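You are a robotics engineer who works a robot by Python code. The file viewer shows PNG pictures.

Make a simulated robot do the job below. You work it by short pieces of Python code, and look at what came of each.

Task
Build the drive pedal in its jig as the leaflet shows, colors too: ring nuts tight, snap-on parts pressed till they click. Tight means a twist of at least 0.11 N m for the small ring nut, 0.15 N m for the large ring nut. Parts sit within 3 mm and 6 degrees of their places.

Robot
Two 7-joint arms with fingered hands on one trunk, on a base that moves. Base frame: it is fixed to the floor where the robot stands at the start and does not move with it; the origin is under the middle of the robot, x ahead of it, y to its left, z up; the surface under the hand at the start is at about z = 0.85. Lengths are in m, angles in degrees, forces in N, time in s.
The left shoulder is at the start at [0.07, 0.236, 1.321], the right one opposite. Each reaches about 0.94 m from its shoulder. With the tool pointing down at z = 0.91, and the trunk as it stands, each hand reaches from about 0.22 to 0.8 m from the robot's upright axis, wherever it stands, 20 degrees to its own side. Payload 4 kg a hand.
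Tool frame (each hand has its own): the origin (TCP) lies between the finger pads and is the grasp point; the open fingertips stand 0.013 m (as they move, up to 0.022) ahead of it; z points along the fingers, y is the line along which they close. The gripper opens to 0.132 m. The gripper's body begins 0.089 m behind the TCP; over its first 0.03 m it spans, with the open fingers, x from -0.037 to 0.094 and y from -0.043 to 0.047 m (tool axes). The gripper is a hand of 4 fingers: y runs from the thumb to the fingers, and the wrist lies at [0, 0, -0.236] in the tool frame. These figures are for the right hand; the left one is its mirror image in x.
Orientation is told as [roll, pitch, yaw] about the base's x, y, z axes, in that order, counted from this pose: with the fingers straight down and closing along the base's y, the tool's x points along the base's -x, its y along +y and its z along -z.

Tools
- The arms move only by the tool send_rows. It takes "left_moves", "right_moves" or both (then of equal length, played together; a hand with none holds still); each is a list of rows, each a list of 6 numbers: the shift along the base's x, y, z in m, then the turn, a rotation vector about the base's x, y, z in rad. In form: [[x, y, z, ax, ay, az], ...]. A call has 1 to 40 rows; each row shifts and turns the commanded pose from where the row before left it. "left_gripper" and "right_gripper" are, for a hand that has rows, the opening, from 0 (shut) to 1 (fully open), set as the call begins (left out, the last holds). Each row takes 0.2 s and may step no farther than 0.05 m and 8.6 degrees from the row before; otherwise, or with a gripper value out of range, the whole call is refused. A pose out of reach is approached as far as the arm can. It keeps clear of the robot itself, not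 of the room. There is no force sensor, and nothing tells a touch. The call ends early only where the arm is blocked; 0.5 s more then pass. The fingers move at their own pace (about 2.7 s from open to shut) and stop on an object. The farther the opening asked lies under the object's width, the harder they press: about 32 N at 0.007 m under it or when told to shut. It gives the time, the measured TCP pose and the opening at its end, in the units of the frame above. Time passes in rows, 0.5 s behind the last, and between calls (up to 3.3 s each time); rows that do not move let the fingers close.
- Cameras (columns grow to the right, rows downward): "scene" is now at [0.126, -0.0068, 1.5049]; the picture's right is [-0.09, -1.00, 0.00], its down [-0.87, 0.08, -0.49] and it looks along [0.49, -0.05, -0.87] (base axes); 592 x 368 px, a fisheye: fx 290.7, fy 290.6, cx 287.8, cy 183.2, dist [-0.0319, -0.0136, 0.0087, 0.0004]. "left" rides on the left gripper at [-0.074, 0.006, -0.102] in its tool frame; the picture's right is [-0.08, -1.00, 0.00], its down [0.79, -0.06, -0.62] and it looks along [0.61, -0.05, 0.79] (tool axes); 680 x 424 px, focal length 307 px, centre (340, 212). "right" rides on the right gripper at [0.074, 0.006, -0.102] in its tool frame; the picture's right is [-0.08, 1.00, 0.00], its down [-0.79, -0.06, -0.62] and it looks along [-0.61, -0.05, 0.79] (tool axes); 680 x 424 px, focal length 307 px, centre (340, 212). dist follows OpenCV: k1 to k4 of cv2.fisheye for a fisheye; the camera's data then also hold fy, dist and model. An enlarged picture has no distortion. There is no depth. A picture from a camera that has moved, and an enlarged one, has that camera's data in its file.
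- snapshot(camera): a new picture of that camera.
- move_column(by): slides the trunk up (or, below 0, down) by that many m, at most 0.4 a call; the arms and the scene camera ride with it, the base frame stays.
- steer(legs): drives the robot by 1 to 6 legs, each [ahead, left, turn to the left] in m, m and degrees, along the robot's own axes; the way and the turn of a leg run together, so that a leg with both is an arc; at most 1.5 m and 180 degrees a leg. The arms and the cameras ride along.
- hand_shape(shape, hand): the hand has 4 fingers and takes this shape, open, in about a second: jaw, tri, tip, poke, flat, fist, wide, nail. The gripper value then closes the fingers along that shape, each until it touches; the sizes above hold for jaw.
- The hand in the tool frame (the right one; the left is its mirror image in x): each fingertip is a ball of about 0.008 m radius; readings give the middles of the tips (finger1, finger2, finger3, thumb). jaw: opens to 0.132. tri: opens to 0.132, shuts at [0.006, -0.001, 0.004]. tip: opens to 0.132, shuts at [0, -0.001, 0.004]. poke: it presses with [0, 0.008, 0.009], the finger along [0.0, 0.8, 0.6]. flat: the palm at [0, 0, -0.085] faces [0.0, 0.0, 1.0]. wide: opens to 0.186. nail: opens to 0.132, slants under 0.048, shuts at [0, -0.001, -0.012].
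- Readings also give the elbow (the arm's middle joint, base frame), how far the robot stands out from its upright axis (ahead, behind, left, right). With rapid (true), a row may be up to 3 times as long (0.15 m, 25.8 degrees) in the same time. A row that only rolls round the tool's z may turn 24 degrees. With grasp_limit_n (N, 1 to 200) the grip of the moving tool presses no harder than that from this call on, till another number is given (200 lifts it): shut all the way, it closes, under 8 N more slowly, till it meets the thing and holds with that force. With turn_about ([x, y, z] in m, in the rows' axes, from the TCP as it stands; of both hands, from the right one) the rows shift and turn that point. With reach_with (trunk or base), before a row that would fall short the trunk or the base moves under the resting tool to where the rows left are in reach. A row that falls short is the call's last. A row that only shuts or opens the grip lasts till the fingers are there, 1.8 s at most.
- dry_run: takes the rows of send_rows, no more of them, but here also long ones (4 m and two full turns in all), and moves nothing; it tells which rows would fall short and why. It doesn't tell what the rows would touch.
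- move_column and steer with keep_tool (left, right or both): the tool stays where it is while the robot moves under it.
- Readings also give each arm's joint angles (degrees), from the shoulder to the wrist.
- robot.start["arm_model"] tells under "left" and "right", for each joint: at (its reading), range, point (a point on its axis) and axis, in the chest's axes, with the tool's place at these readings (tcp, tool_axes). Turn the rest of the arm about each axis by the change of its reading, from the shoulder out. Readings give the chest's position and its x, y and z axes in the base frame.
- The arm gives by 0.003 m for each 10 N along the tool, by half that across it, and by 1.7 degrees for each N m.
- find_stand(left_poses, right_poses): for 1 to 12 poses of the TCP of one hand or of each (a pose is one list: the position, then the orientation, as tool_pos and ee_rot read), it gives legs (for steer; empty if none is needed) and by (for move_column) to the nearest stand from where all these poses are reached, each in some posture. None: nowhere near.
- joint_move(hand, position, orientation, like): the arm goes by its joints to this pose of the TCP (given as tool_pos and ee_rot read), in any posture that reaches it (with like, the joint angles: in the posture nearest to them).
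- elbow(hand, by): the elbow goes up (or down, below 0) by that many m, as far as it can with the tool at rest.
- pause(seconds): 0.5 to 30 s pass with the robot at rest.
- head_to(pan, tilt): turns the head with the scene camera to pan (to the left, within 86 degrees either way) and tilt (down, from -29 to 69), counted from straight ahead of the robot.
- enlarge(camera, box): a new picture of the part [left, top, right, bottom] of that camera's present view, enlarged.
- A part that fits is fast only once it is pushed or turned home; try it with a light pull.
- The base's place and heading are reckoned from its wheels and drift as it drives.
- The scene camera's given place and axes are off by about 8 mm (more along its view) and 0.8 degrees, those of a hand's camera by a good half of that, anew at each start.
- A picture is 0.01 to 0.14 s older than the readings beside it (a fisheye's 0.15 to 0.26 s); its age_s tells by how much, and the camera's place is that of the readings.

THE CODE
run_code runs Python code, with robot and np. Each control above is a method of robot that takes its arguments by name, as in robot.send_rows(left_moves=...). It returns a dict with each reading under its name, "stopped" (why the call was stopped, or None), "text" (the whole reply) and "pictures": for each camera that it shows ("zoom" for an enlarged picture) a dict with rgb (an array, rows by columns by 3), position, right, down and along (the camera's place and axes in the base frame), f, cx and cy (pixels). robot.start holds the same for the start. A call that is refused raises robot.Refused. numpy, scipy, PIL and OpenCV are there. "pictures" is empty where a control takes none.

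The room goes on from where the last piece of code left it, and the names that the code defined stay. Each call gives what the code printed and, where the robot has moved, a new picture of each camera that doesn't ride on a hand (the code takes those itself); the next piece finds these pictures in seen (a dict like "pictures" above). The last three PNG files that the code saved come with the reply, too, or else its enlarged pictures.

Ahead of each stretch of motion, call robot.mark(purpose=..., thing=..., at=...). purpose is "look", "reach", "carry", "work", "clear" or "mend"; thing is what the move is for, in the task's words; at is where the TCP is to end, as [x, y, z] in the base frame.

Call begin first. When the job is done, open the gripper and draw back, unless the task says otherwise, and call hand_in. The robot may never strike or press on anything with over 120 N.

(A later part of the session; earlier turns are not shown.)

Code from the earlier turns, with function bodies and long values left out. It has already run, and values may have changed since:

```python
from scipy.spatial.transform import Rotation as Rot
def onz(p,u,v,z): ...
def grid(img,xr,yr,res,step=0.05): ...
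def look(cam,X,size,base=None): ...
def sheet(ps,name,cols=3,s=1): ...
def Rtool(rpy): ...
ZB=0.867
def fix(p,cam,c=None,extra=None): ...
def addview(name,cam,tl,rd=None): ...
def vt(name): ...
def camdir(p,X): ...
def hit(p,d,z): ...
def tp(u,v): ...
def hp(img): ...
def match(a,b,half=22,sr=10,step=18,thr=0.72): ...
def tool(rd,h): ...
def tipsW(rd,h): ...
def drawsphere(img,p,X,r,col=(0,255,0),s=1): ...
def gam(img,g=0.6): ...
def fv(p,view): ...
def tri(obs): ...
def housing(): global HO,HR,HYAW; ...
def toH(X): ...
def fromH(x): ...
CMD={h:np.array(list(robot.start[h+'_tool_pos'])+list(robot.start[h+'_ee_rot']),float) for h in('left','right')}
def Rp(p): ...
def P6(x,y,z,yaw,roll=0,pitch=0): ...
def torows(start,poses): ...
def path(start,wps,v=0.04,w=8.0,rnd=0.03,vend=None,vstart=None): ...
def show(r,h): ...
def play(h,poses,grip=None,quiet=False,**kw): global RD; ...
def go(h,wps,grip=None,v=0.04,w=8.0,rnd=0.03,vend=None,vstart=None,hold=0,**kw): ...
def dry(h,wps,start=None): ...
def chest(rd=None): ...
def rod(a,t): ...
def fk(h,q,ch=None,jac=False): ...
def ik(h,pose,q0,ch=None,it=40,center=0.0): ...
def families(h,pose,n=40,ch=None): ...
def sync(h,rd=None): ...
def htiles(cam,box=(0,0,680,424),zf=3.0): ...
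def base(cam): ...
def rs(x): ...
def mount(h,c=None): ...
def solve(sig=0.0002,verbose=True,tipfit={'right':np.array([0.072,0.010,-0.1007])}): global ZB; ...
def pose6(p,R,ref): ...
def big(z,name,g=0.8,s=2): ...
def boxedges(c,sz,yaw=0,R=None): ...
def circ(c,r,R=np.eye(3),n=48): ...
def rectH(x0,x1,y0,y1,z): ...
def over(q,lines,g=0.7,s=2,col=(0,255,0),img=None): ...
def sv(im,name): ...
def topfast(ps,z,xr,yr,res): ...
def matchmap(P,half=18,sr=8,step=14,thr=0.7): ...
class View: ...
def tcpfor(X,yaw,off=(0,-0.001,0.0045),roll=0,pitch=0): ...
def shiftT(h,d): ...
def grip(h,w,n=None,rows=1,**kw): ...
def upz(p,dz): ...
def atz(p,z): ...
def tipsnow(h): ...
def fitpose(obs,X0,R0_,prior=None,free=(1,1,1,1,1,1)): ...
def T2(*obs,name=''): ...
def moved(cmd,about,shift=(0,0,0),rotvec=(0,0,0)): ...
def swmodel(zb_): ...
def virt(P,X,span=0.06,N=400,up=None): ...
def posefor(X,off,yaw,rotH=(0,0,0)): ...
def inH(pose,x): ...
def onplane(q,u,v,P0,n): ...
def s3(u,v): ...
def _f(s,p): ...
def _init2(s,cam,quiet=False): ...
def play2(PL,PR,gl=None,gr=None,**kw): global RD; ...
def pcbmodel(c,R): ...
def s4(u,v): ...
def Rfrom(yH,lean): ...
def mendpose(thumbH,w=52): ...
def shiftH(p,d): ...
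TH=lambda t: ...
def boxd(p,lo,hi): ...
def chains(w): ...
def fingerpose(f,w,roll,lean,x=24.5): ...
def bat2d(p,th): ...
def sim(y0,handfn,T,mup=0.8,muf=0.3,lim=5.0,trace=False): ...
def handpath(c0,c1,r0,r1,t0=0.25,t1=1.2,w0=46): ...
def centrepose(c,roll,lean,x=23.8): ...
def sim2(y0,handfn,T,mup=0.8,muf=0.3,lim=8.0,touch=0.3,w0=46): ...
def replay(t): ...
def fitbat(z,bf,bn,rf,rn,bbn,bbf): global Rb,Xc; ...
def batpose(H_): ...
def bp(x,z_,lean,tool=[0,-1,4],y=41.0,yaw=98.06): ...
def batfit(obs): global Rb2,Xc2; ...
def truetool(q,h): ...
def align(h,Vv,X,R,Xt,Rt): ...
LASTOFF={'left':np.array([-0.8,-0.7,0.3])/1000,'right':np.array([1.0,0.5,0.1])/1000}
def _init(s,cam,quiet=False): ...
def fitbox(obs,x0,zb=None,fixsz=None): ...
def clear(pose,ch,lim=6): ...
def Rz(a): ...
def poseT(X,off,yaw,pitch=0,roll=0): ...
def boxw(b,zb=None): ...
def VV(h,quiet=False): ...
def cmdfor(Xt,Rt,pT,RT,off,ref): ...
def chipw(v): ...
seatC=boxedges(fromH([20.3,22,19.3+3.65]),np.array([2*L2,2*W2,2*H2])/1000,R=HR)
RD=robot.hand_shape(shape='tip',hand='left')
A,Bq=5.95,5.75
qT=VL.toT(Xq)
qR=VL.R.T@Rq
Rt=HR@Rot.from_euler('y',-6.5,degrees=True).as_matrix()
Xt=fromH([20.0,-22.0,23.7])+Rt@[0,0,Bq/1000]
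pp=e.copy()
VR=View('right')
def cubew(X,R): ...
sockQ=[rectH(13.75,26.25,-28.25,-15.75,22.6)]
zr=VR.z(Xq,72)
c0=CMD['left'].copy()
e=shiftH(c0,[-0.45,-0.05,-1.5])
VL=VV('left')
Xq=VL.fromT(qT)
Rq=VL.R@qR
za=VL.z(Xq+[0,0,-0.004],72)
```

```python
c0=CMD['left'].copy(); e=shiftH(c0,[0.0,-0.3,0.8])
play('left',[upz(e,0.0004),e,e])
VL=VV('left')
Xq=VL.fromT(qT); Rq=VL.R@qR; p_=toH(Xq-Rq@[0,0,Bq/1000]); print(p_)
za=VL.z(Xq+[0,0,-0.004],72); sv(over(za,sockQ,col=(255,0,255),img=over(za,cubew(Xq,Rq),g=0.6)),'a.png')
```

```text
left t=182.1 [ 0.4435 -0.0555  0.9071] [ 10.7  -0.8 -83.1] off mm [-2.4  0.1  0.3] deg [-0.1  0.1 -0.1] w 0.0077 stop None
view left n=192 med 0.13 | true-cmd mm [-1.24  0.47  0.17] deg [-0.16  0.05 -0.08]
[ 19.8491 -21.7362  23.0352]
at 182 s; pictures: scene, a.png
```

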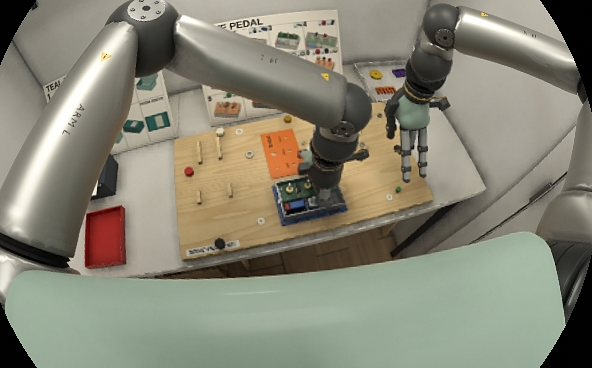

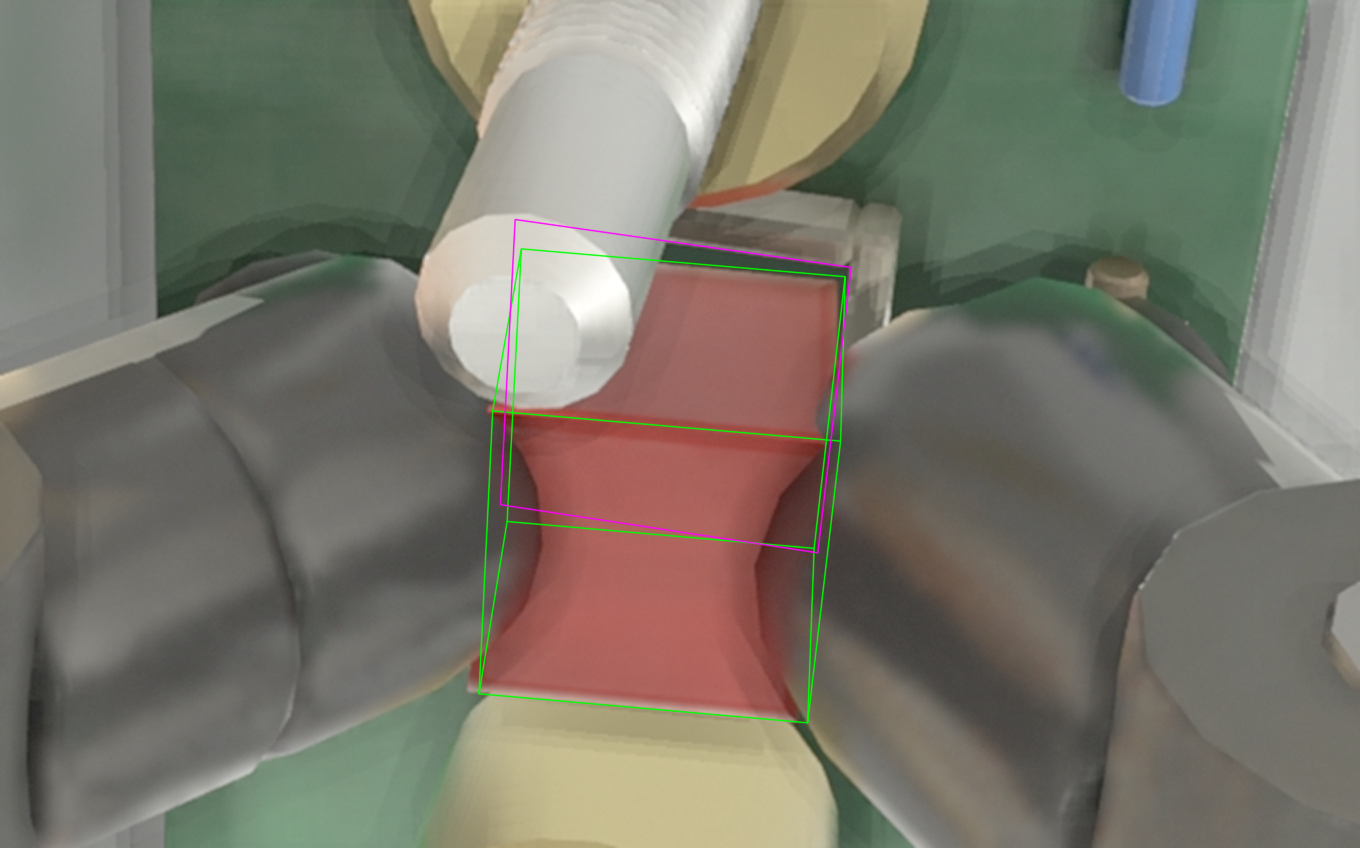

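```python
c0=CMD['left'].copy(); e=shiftH(c0,[0.0,-0.25,0.0])
play('left',[shiftH(c0,[0,-0.3,0.9]),shiftH(c0,[0,-0.6,0.9]),e,e])
VL=VV('left')
Xq=VL.fromT(qT); Rq=VL.R@qR; p_=toH(Xq-Rq@[0,0,Bq/1000]); print(p_)
za=VL.z(Xq+[0,0,-0.004],72); sv(over(za,sockQ,col=(255,0,255),img=over(za,cubew(Xq,Rq),g=0.6)),'a.png')
```

```text
left t=183.0 [ 0.4436 -0.0555  0.9072] [ 10.7  -0.8 -83.1] off mm [-2.3  0.3  0.4] deg [-0.1  0.1 -0.1] w 0.0077 stop None
view left n=222 med 0.10 | true-cmd mm [-1.22  0.75  0.27] deg [-0.16  0.02 -0.09]
[ 19.9116 -21.7206  23.1352]
at 183 s; pictures: scene, a.png
```

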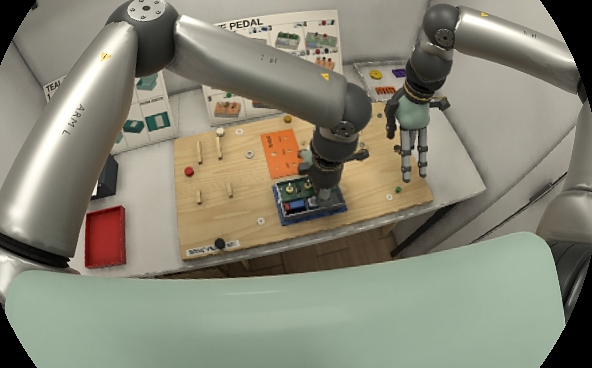

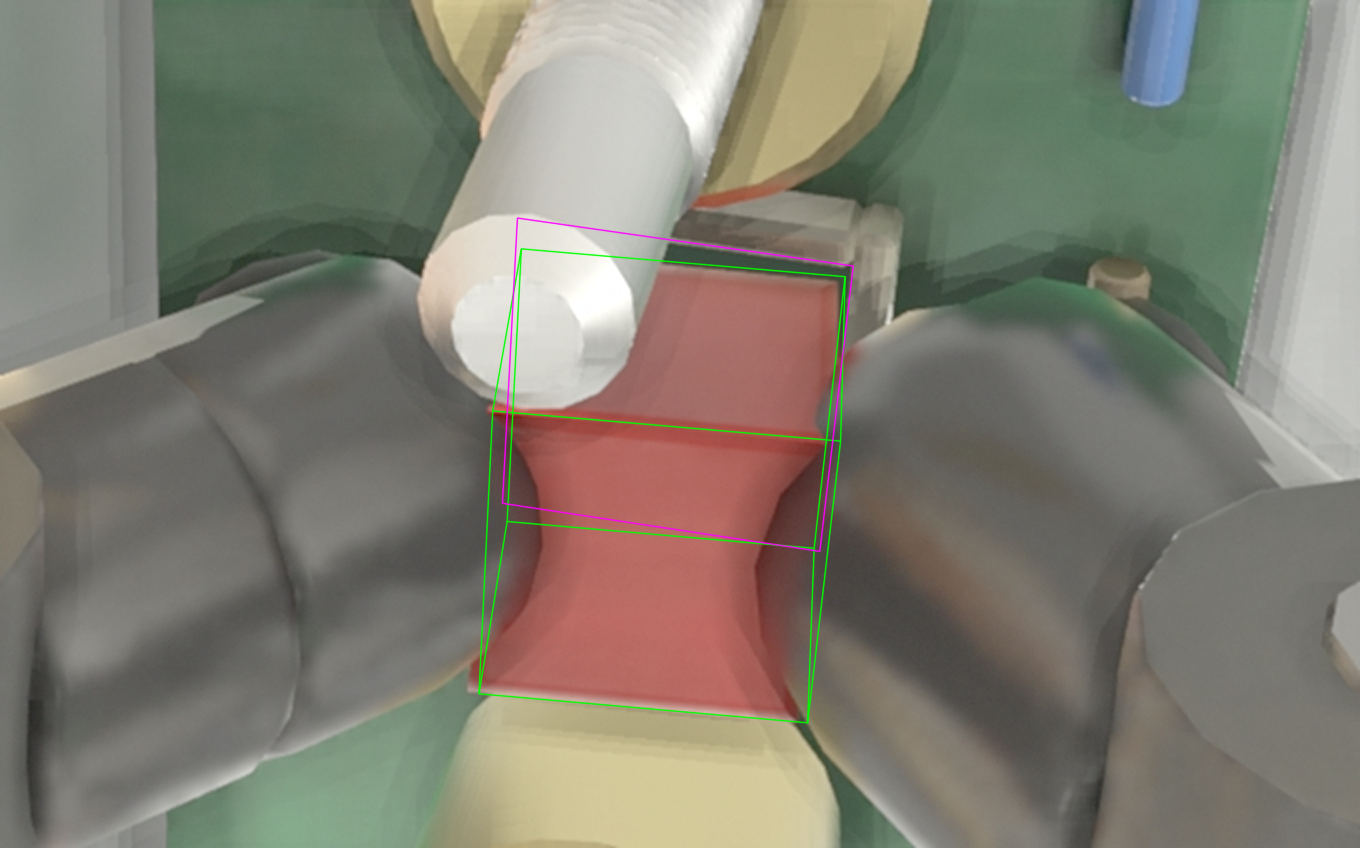

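```python
c0=CMD['left'].copy(); e=shiftH(c0,[-0.1,-0.65,0.0])
play('left',[e,e])
VL=VV('left')
Xq=VL.fromT(qT); Rq=VL.R@qR; p_=toH(Xq-Rq@[0,0,Bq/1000]); print(p_)
za=VL.z(Xq+[0,0,-0.004],72); sv(over(za,sockQ,col=(255,0,255),img=over(za,cubew(Xq,Rq),g=0.6)),'a.png')
if -22.45<p_[1]<-21.9 and 19.45<p_[0]<20.0:
    grip('left',0.016,200); VL=VV('left'); za=VL.z(Xq+[0,0,-0.004],72); sv(over(za,sockQ,col=(255,0,255),g=0.6),'b.png')
```

```text
left t=183.5 [ 0.4437 -0.0559  0.907 ] [ 10.7  -0.8 -83.1] off mm [-2.2  0.6  0.2] deg [-0.1  0.1 -0.1] w 0.0077 stop None
view left n=218 med 0.11 | true-cmd mm [-1.07  0.97  0.05] deg [-0.14  0.07 -0.07]
[ 19.9973 -22.1616  22.9202]
left t=185.0 [ 0.4439 -0.0563  0.9064] [ 10.7  -0.8 -83.1] off mm [-2.   0.2 -0.4] deg [-0.1  0.1 -0.1] w 0.0185 stop None
  tips [-0.0004, 0.0163, 0.0046] [0.0004, -0.0168, 0.0032]
view left n=230 med 0.10 | true-cmd mm [-1.18  0.27  0.08] deg [-0.16  0.04 -0.09]
at 185 s; pictures: scene, a.png, b.png
```

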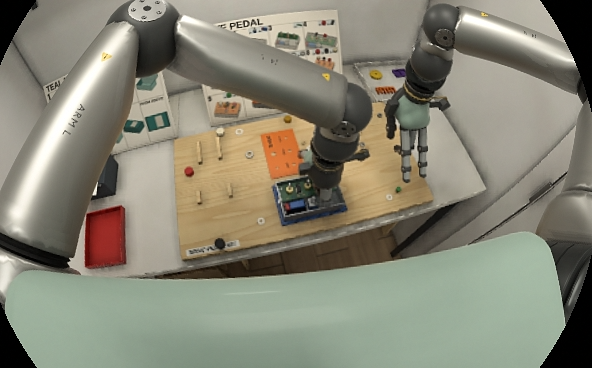

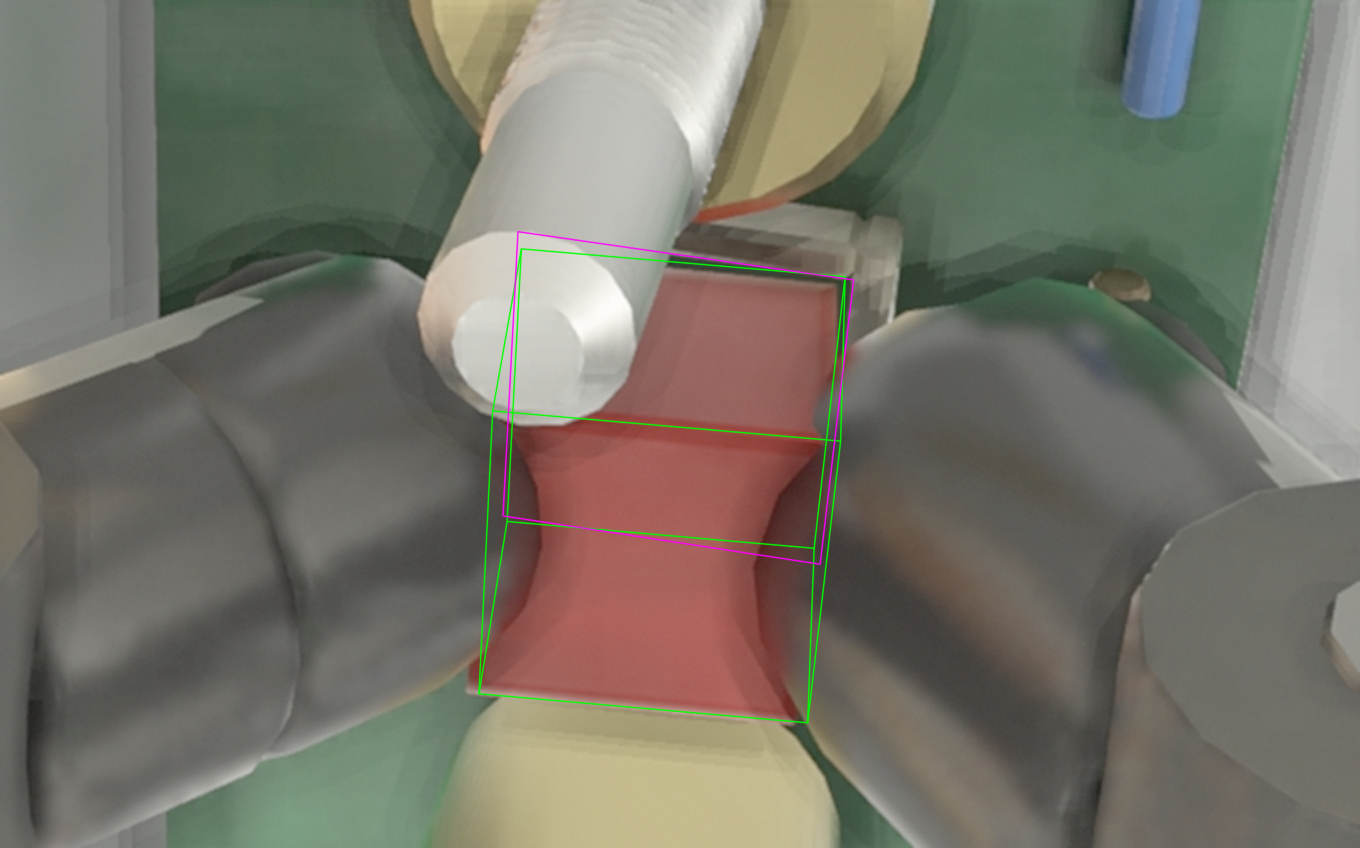

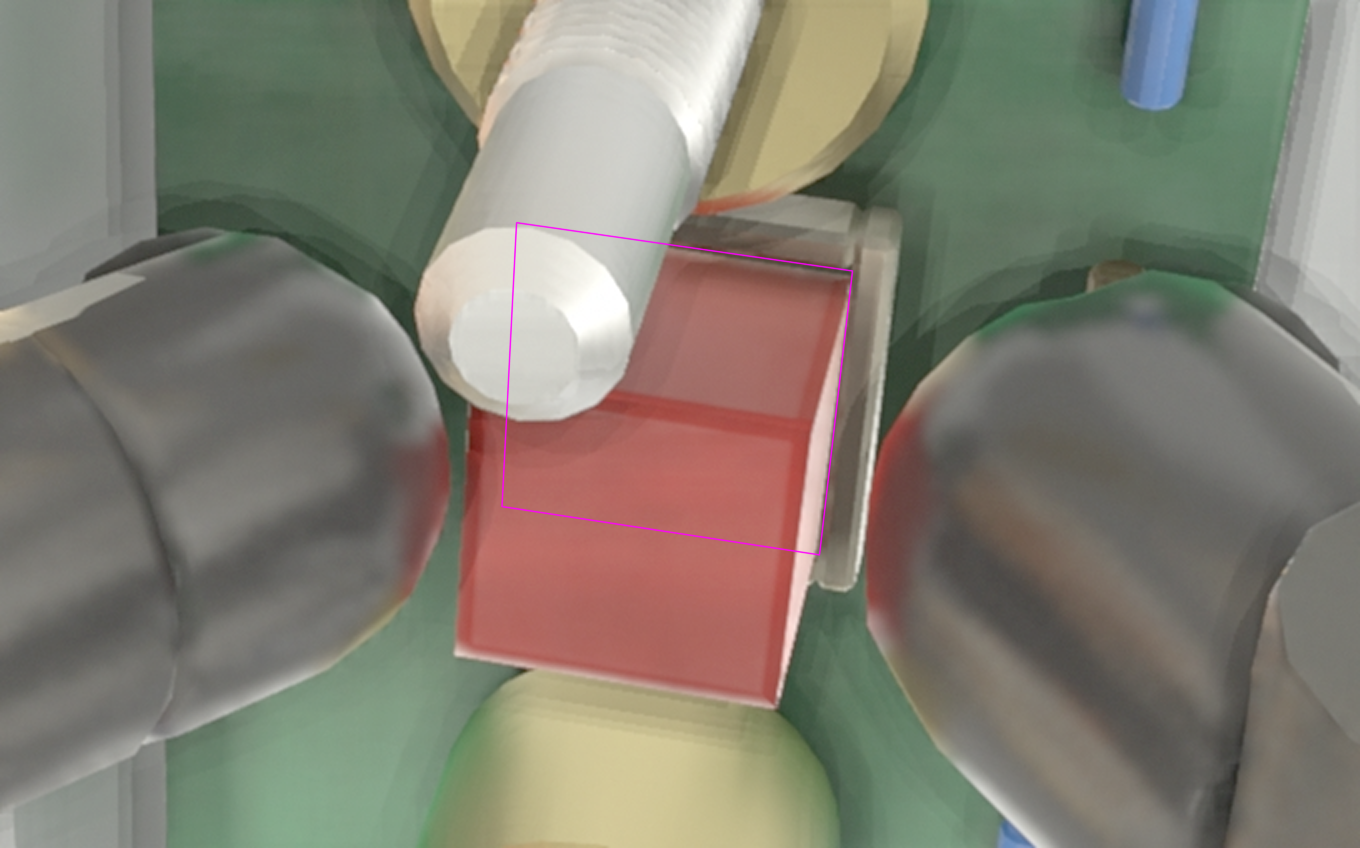

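```python
Xq,Rq=fitpose([(za,848,279,(-A,-A,-Bq+1.2)),(za,811,424,(-A,-A,Bq)),(za,454,656,(A,A,Bq)),(za,777,709,(-A,A,Bq))],fromH([20,-22,27.2]),HR,prior=[.002,.002,.002,.05,.05,.05])
print(toH(Xq),Rot.from_matrix(HR.T@Rq).as_rotvec(degrees=True)); topQ=toH(Xq)[2]+Bq
FN=[0,7,14.8]; offL=np.array([-1.2,0.1,0.0])/1000
def pp_(x,y,z_,lean=-8):
    p=posefor(fromH([x,y,z_]),FN,HYAW-90,[0,lean,0]); p[:3]-=offL; return p
c0=CMD['left'].copy()
robot.mark(purpose='work',thing='red cube',at=[float(x) for x in pp_(20,-22,24)[:3]])
play('left',[upz(c0,0.008),upz(c0,0.017)],quiet=True)
play('left',[upz(pp_(24,-22,41),0),pp_(21,-22,39),pp_(20,-22,37),pp_(20,-22,36),pp_(20,-22,35)],grip=0.0,grasp_limit_n=6); print(RD['left_fingertips'])
VL=VV('left'); VR=View('right')
seatQ=cubew(fromH([20,-22,19.3+Bq]),HR)
za=VL.z(fromH([20,-22,31]),80); sv(over(za,seatQ,g=0.6),'a.png')
zr=VR.z(fromH([20,-10,31]),72); sv(over(zr,seatQ+seatC,g=0.6),'b.png')
```

```text
fit resid mm [ 0.    0.04 -0.01  0.02 -0.01 -0.    0.02 -0.06]
[ 19.7677 -22.4807  28.1396] [ 0.487  -0.1649 -0.2185]
left t=188.1 [ 0.4365 -0.0545  0.9182] [  8.2  -0.3 -82.1] off mm [-2.4  2.2 -0.6] deg [ 0.2 -0.3 -0.2] w 0.0001 stop None
[[-0.0229, 0.0797, 0.0035], [-0.0002, 0.0049, 0.0051], [0.0233, 0.0836, 0.0014], [0.0, -0.0082, 0.0028]]
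view left n=228 med 0.13 | true-cmd mm [-0.98  1.29 -0.15] deg [ 0.22 -0.23 -0.15]
view right n=722 med 0.10 | true-cmd mm [ 0.67  0.77 -0.04] deg [ 0.12 -0.28  0.08]
at 188 s; pictures: scene, a.png, b.png
```

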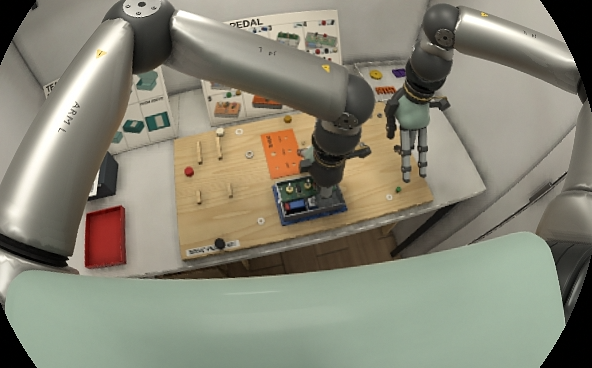

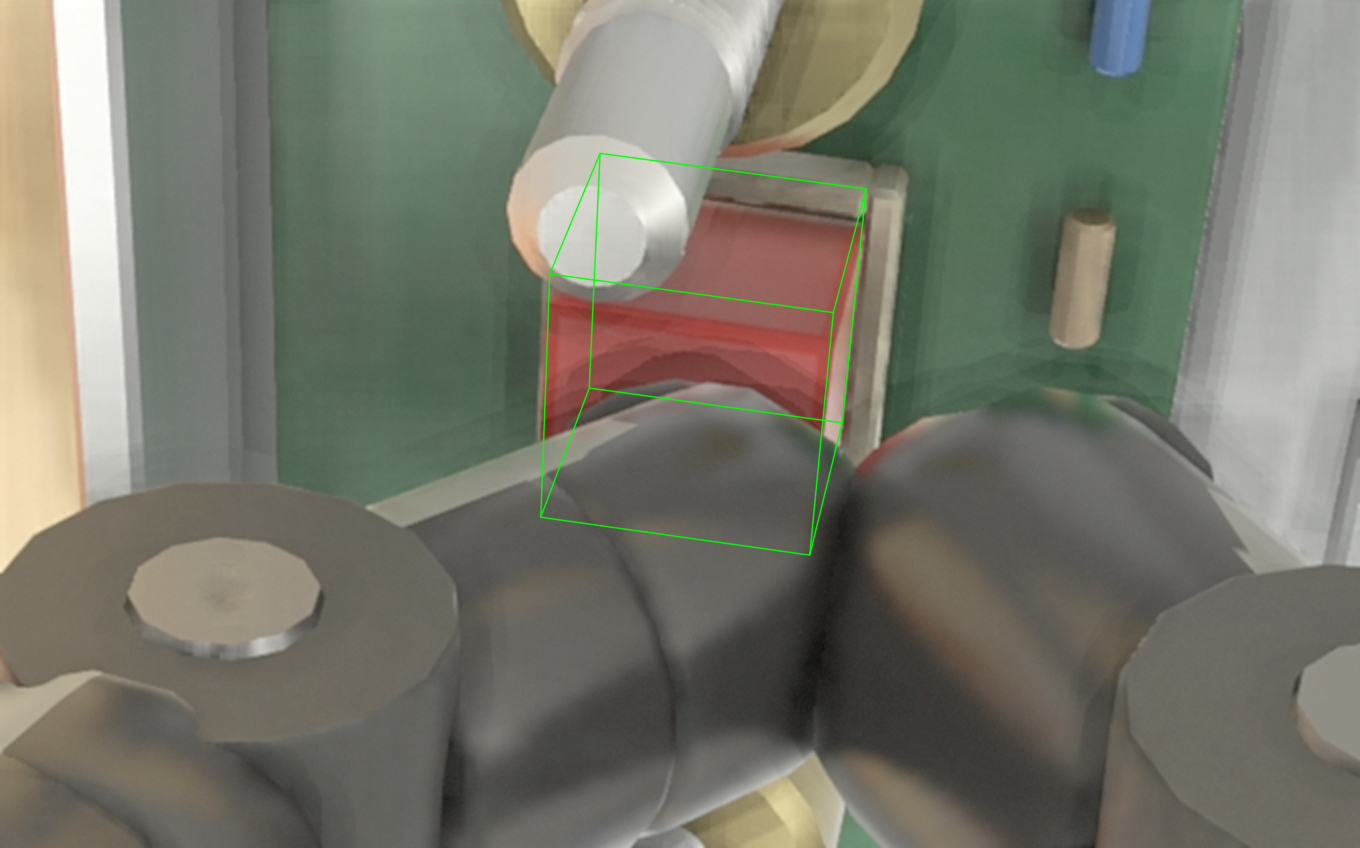

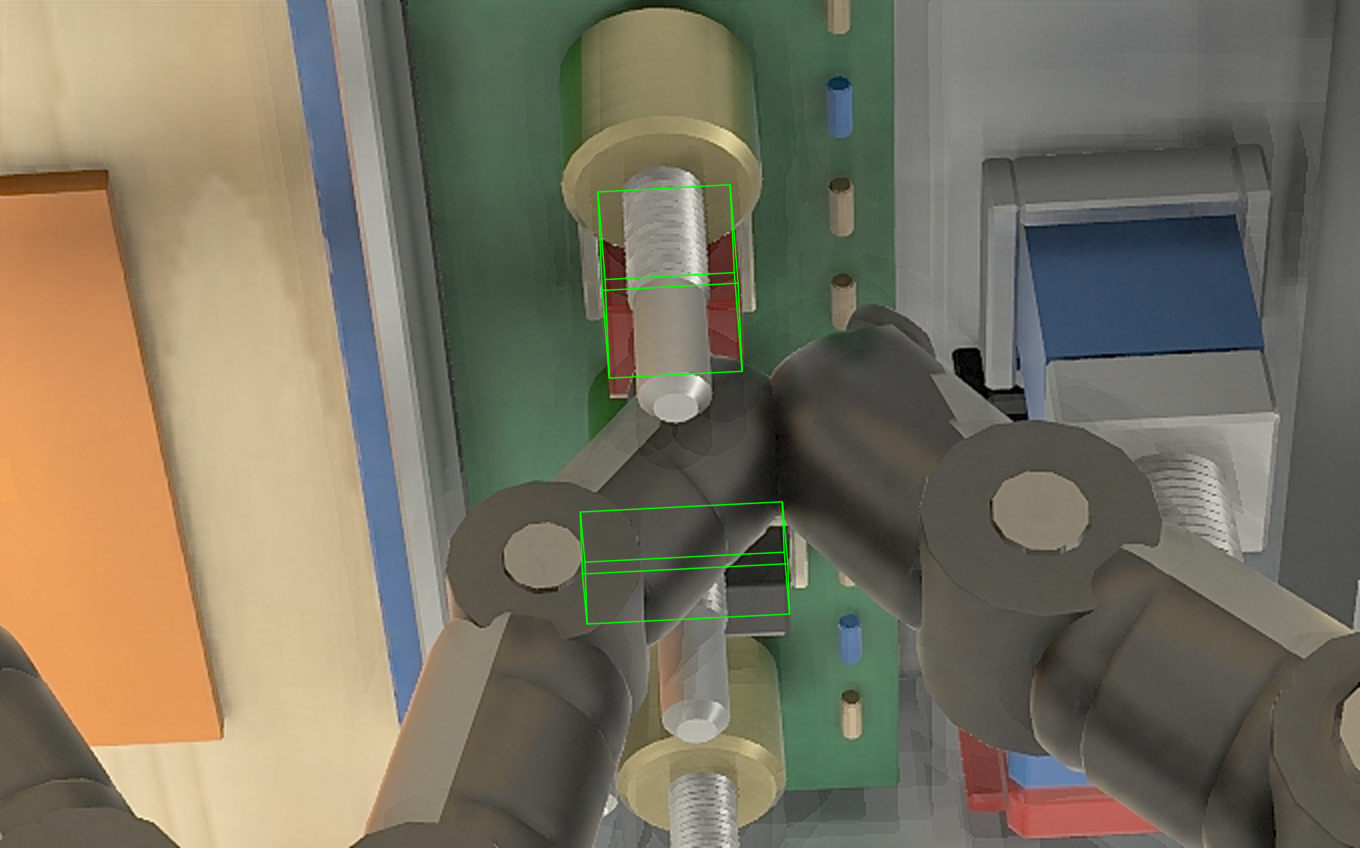

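```python
play('left',[pp_(20.3,-22.8,z_) for z_ in(32.5,30,27.5,24.8)])
VL=VV('left'); VR=View('right')
za=VL.z(fromH([20,-22,31]),80); sv(over(za,seatQ,g=0.6),'a.png')
zr=VR.z(fromH([20,-10,31]),72); sv(over(zr,seatQ+seatC,g=0.6),'b.png'); print(toH(VL.fromT(FN)),RD['left_fingertips'])
```

```text
left t=189.4 [ 0.4376 -0.0556  0.9146] [  8.1  -0.2 -82. ] off mm [-1.7  1.9  6. ] deg [ 0.1 -0.2 -0.1] w 0.0001 stop None
view left n=61 med 0.47 | true-cmd mm [0.14 1.25 3.51] deg [ 0.57 -0.55  0.24]
view right n=742 med 0.09 | true-cmd mm [ 0.26  0.89 -0.02] deg [ 0.09 -0.27  0.08]
[ 21.928  -21.9428  28.4011] [[-0.0235, 0.0771, 0.0042], [0.0003, 0.0048, 0.0037], [0.0224, 0.0778, 0.004], [0.0, -0.0082, 0.0028]]
at 189 s; pictures: scene, a.png, b.png
```

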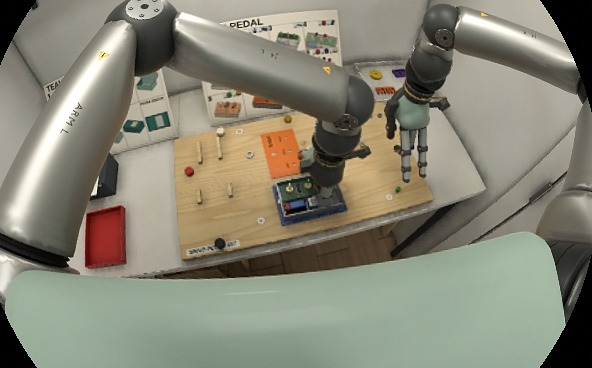

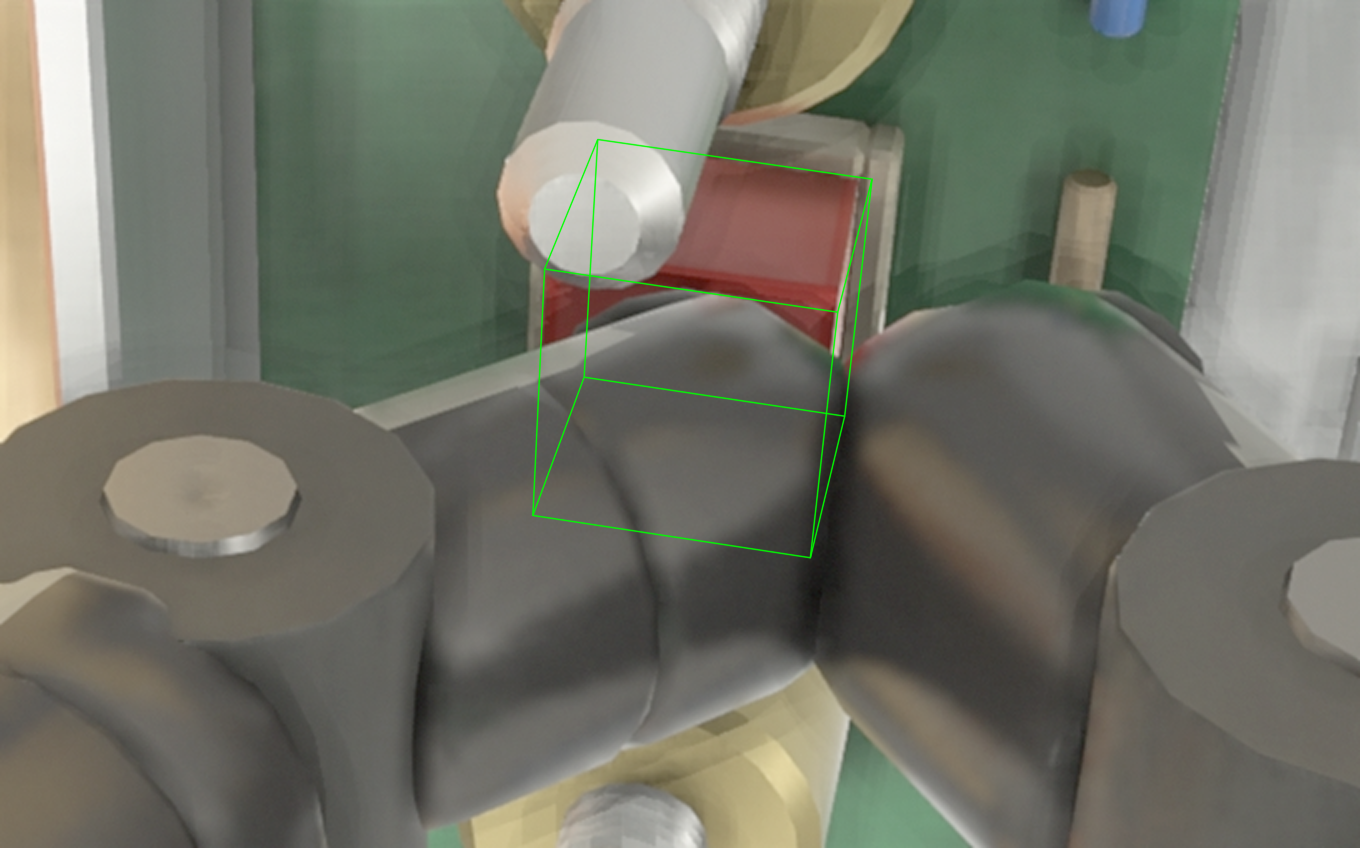

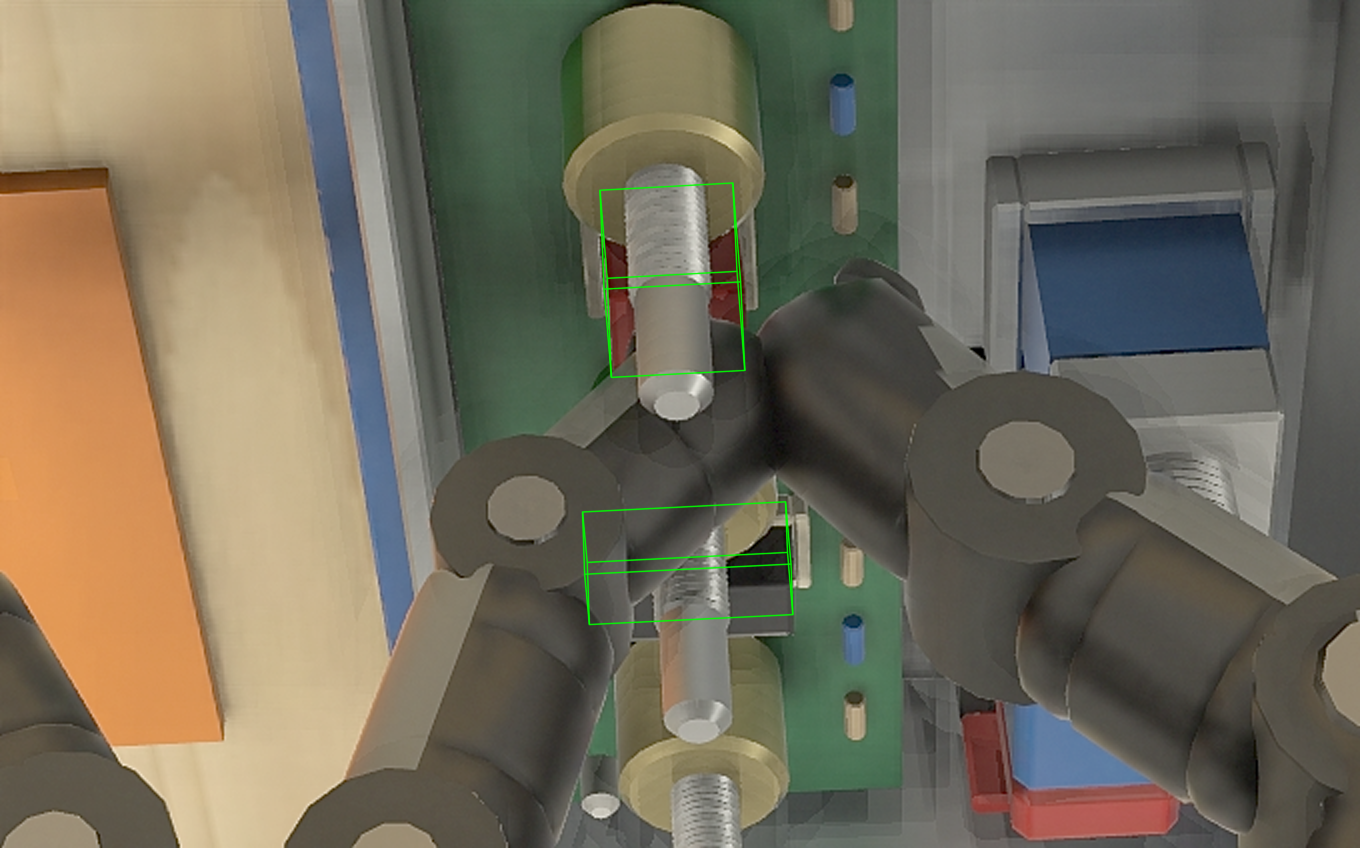

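```python
def VV(h,quiet=False):
    v=View(h,True); k=0
    base_=LASTOFF[h].copy()
    dz=RD[h+'_tool_pos'][2]-CMD[h][2]
    while not(v.n>30 and v.med<0.00016) and k<5:
        LASTOFF[h]=base_+np.array([[0,0,dz],[0,0,dz+0.002],[0.0015,0.0015,dz],[-0.0015,-0.0015,dz],[0.0015,-0.0015,dz-0.001]][k]); k+=1
        w=View(h,True)
        if w.n/max(w.med,6e-5)>v.n/max(v.med,6e-5): v=w
    LASTOFF[h]=base_
    if v.n>30 and v.med<0.00016 and abs(v.off[2])<0.0015: LASTOFF[h]=v.off[:3].copy()
    if not quiet: print('view %s n=%d med %.2f | true-cmd mm %s deg %s'%(h,v.n,v.med*1000,np.round(v.off[:3]*1000,2),np.round(v.off[3:],2)))
    return v
LASTOFF['left']=np.array([-1,0.8,0])/1000
VL=VV('left'); print(toH(VL.fromT(FN)))
za=VL.z(fromH([20,-24,28]),72); sv(over(za,sockQ,col=(255,0,255),img=over(za,seatQ,g=0.6)),'a.png')
```

```text
view left n=215 med 0.11 | true-cmd mm [-0.28  1.13  5.8 ] deg [ 0.1  -0.08 -0.06]
[ 21.3801 -21.9348  30.6168]
at 189 s; pictures: a.png
```

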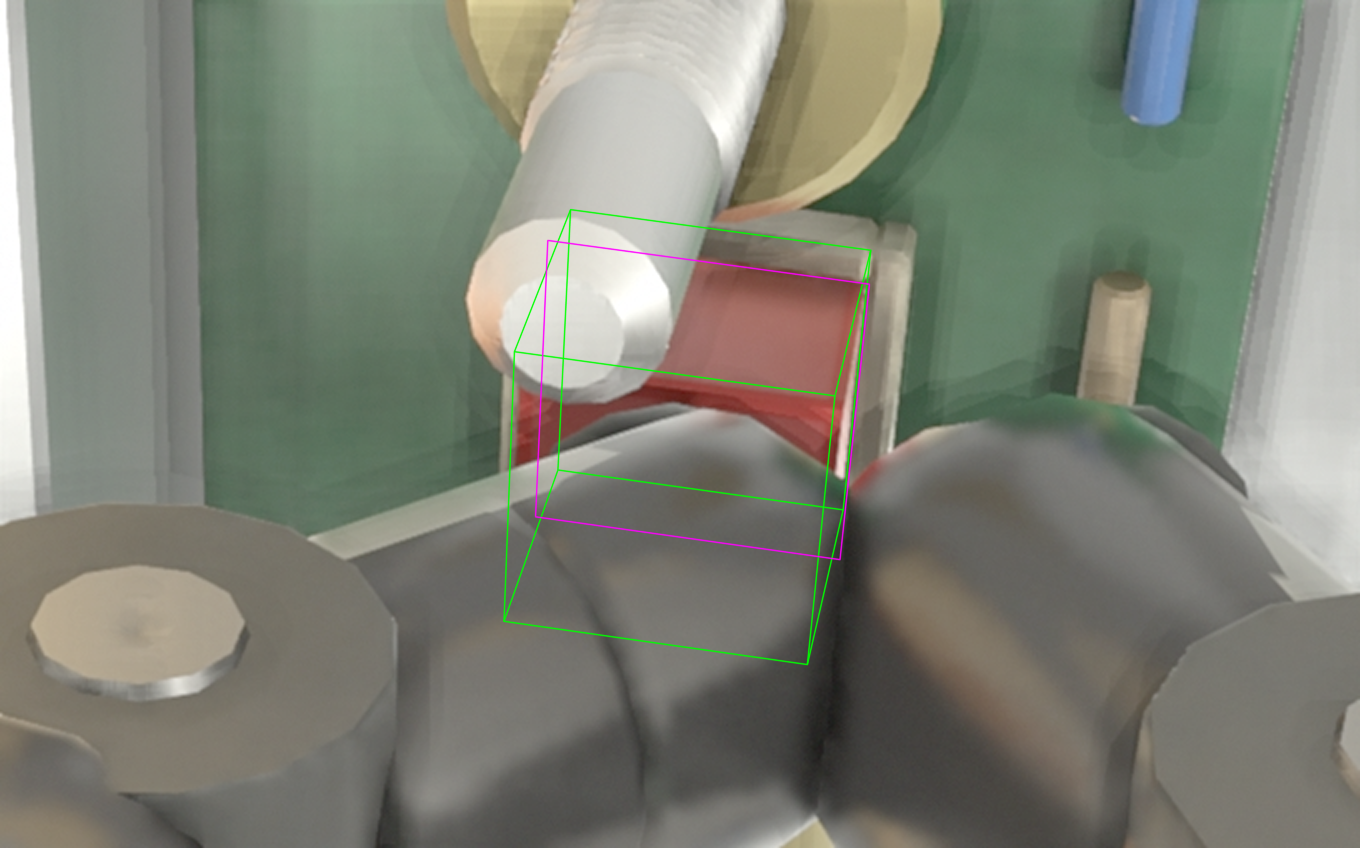

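```python
play('left',[pp_(20.3,-22.8,22.0)]*2)
VL=VV('left'); print(toH(VL.fromT(FN)))
za=VL.z(fromH([20,-24,28]),72); sv(over(za,sockQ,col=(255,0,255),img=over(za,seatQ,g=0.6)),'a.png')
offL=np.array([-1.0,0.9,0.0])/1000
robot.mark(purpose='work',thing='black chip',at=[float(x) for x in pp_(20.5,22,19)[:3]])
go('left',[pp_(20,-22,66),pp_(20,22,66),pp_(21,22,32.0)],v=0.03,rnd=0.008,vstart=0.008,vend=0.006)
VL=VV('left'); VR=View('right'); print(toH(VL.fromT(FN)))
zr=VR.z(fromH([20,0,28]),72); sv(over(zr,seatQ+seatC,g=0.6),'b.png')
za=VL.z(fromH([20,5,28]),130); sv(over(za,seatQ+seatC,g=0.6),'c.png')
```

```text
left t=190.0 [ 0.4389 -0.0559  0.9135] [  8.3  -0.3 -82.1] off mm [-0.4  1.6  7.7] deg [ 0.3 -0.3 -0.2] w 0.0001 stop None
view left n=213 med 0.11 | true-cmd mm [-0.01  1.17  8.11] deg [ 0.24 -0.11 -0.07]
[ 21.6857 -21.949   30.1439]
left t=191.8 [ 0.4301 -0.0124  0.9154] [  7.8  -0.1 -82. ] off mm [-3.4  1.4 -0.4] deg [-0.2 -0.1 -0.1] w 0.0001 stop None
view left n=223 med 0.10 | true-cmd mm [-1.21  1.38  0.08] deg [-0.24  0.07 -0.14]
view right n=804 med 0.11 | true-cmd mm [0.67 0.83 0.07] deg [ 0.11 -0.28  0.08]
[20.7967 22.4975 32.038 ]
at 192 s; pictures: scene, a.png, b.png, c.png
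```

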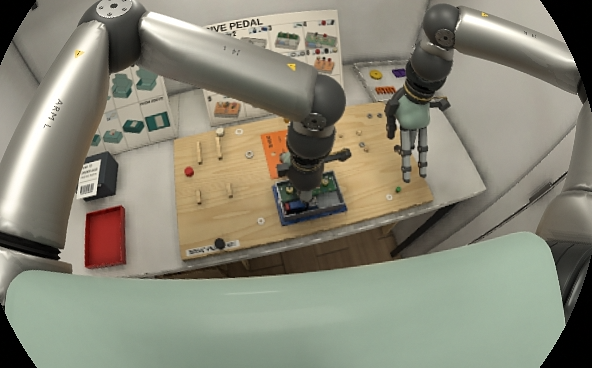

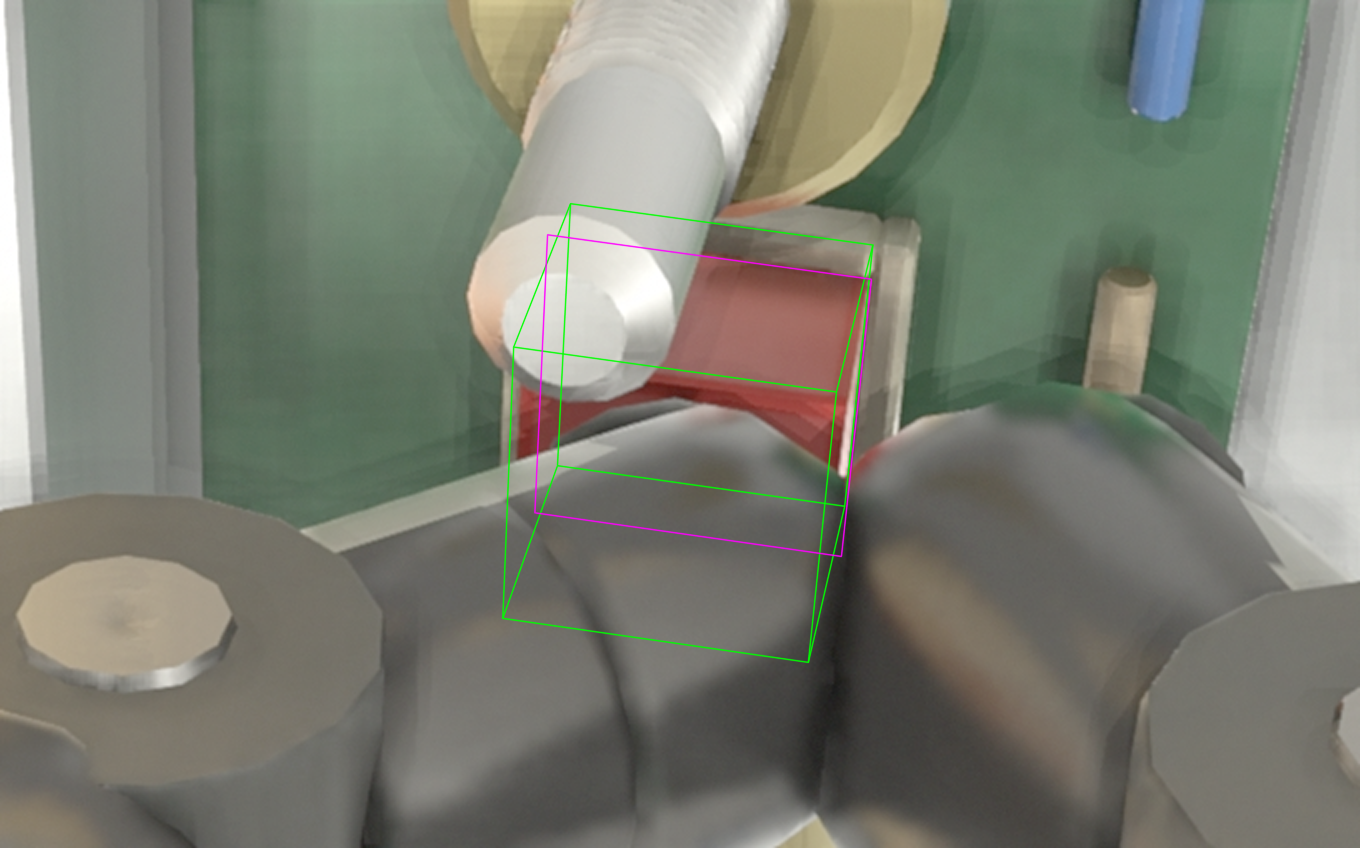

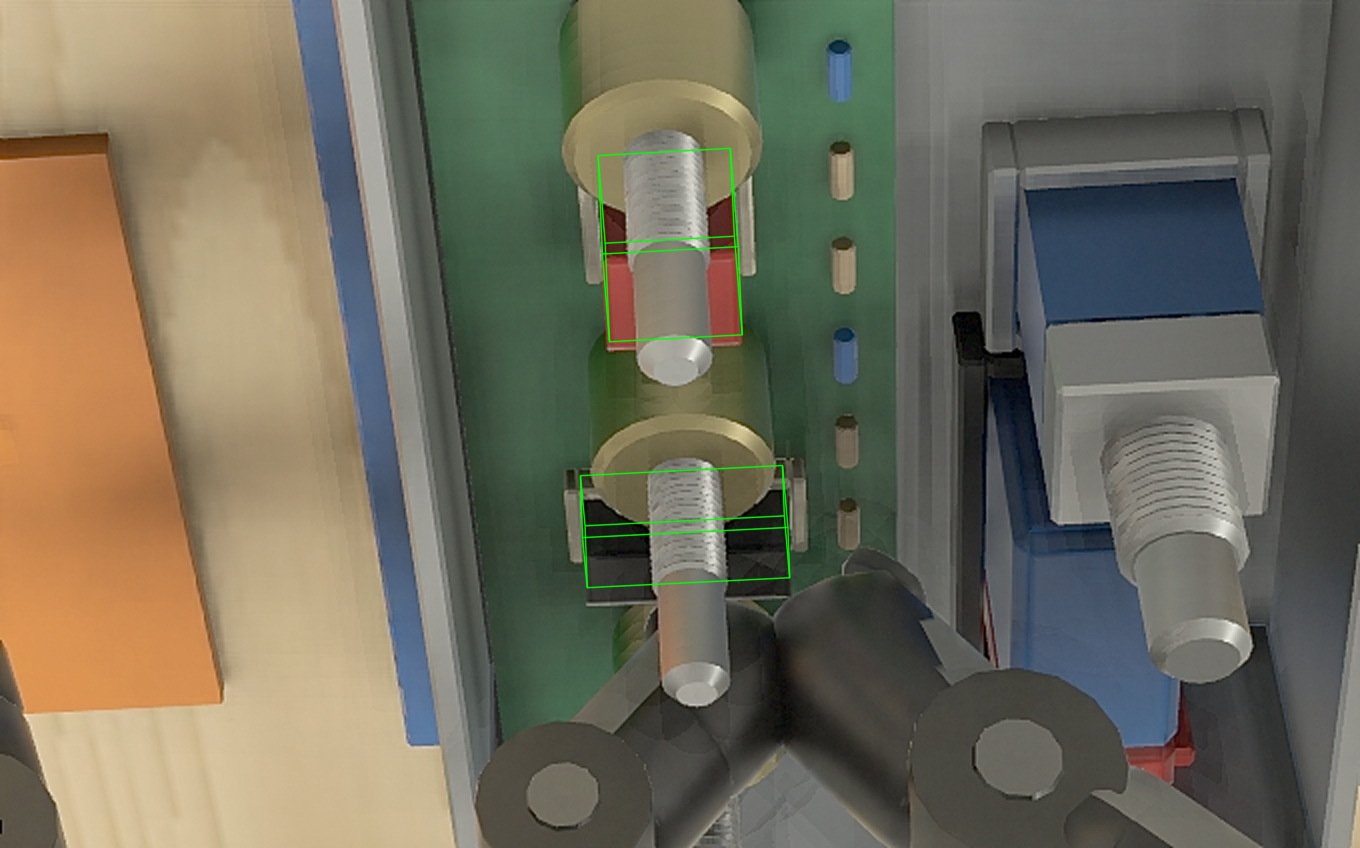

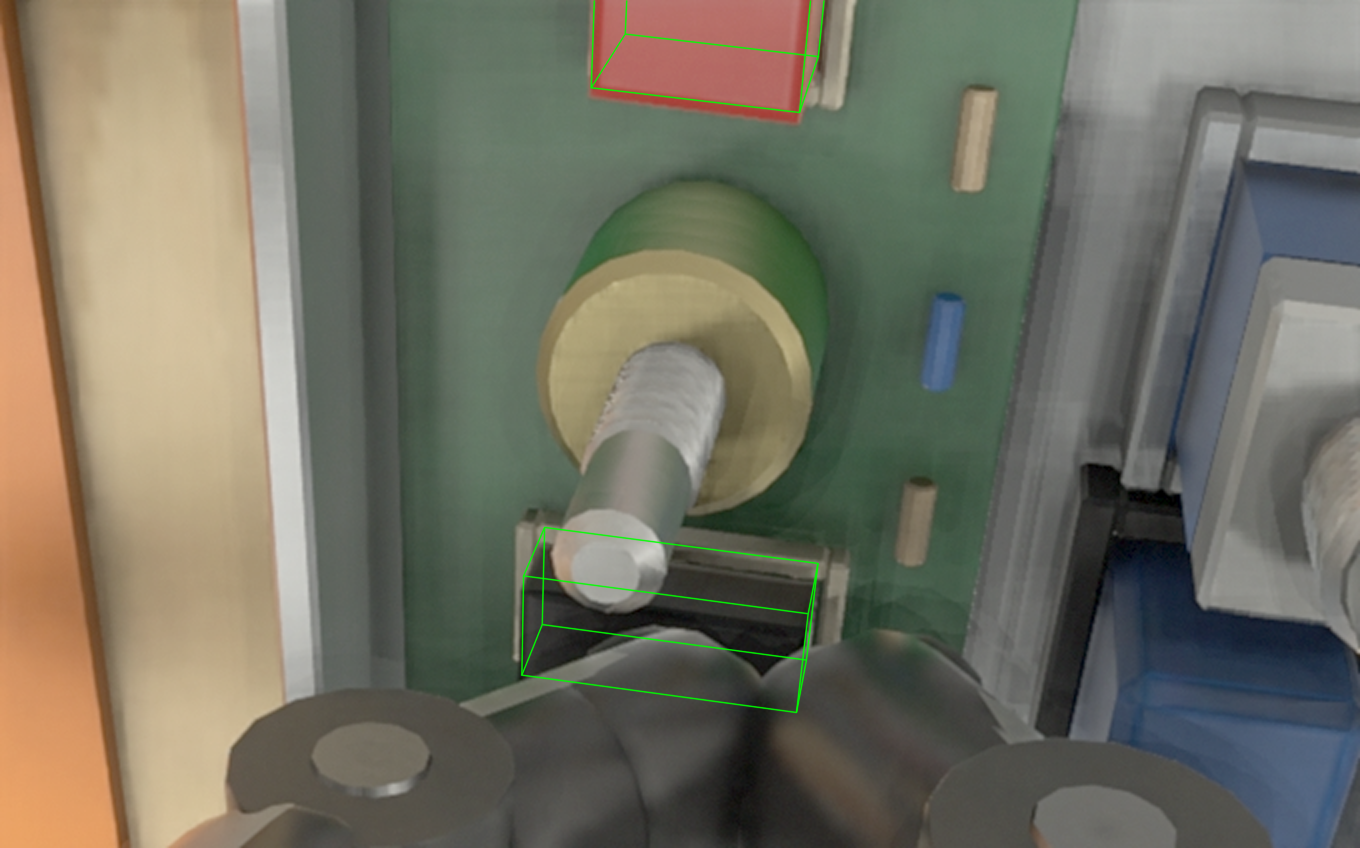

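```python
play('left',[pp_(20.6,21.7,z_) for z_ in(29,26.5,24,21.5,19.0)])
VL=VV('left'); VR=View('right'); print(toH(VL.fromT(FN)))
zr=VR.z(fromH([20,0,28]),72); sv(over(zr,seatQ+seatC,g=0.6),'b.png')
za=VL.z(fromH([20,18,26]),72); sv(over(za,seatC,g=0.5),'c.png')
```

```text
left t=193.1 [ 0.4322 -0.0137  0.9086] [  8.1  -0.2 -82. ] off mm [-1.   0.5  5.8] deg [ 0.1 -0.2 -0.1] w 0.0001 stop None
view left n=180 med 0.12 | true-cmd mm [-0.99  0.68  6.94] deg [ 0.14 -0.03 -0.12]
view right n=791 med 0.10 | true-cmd mm [0.18 1.07 0.17] deg [ 0.1  -0.26  0.08]
[20.6097 21.4508 25.9583]
at 193 s; pictures: scene, b.png, c.png
```

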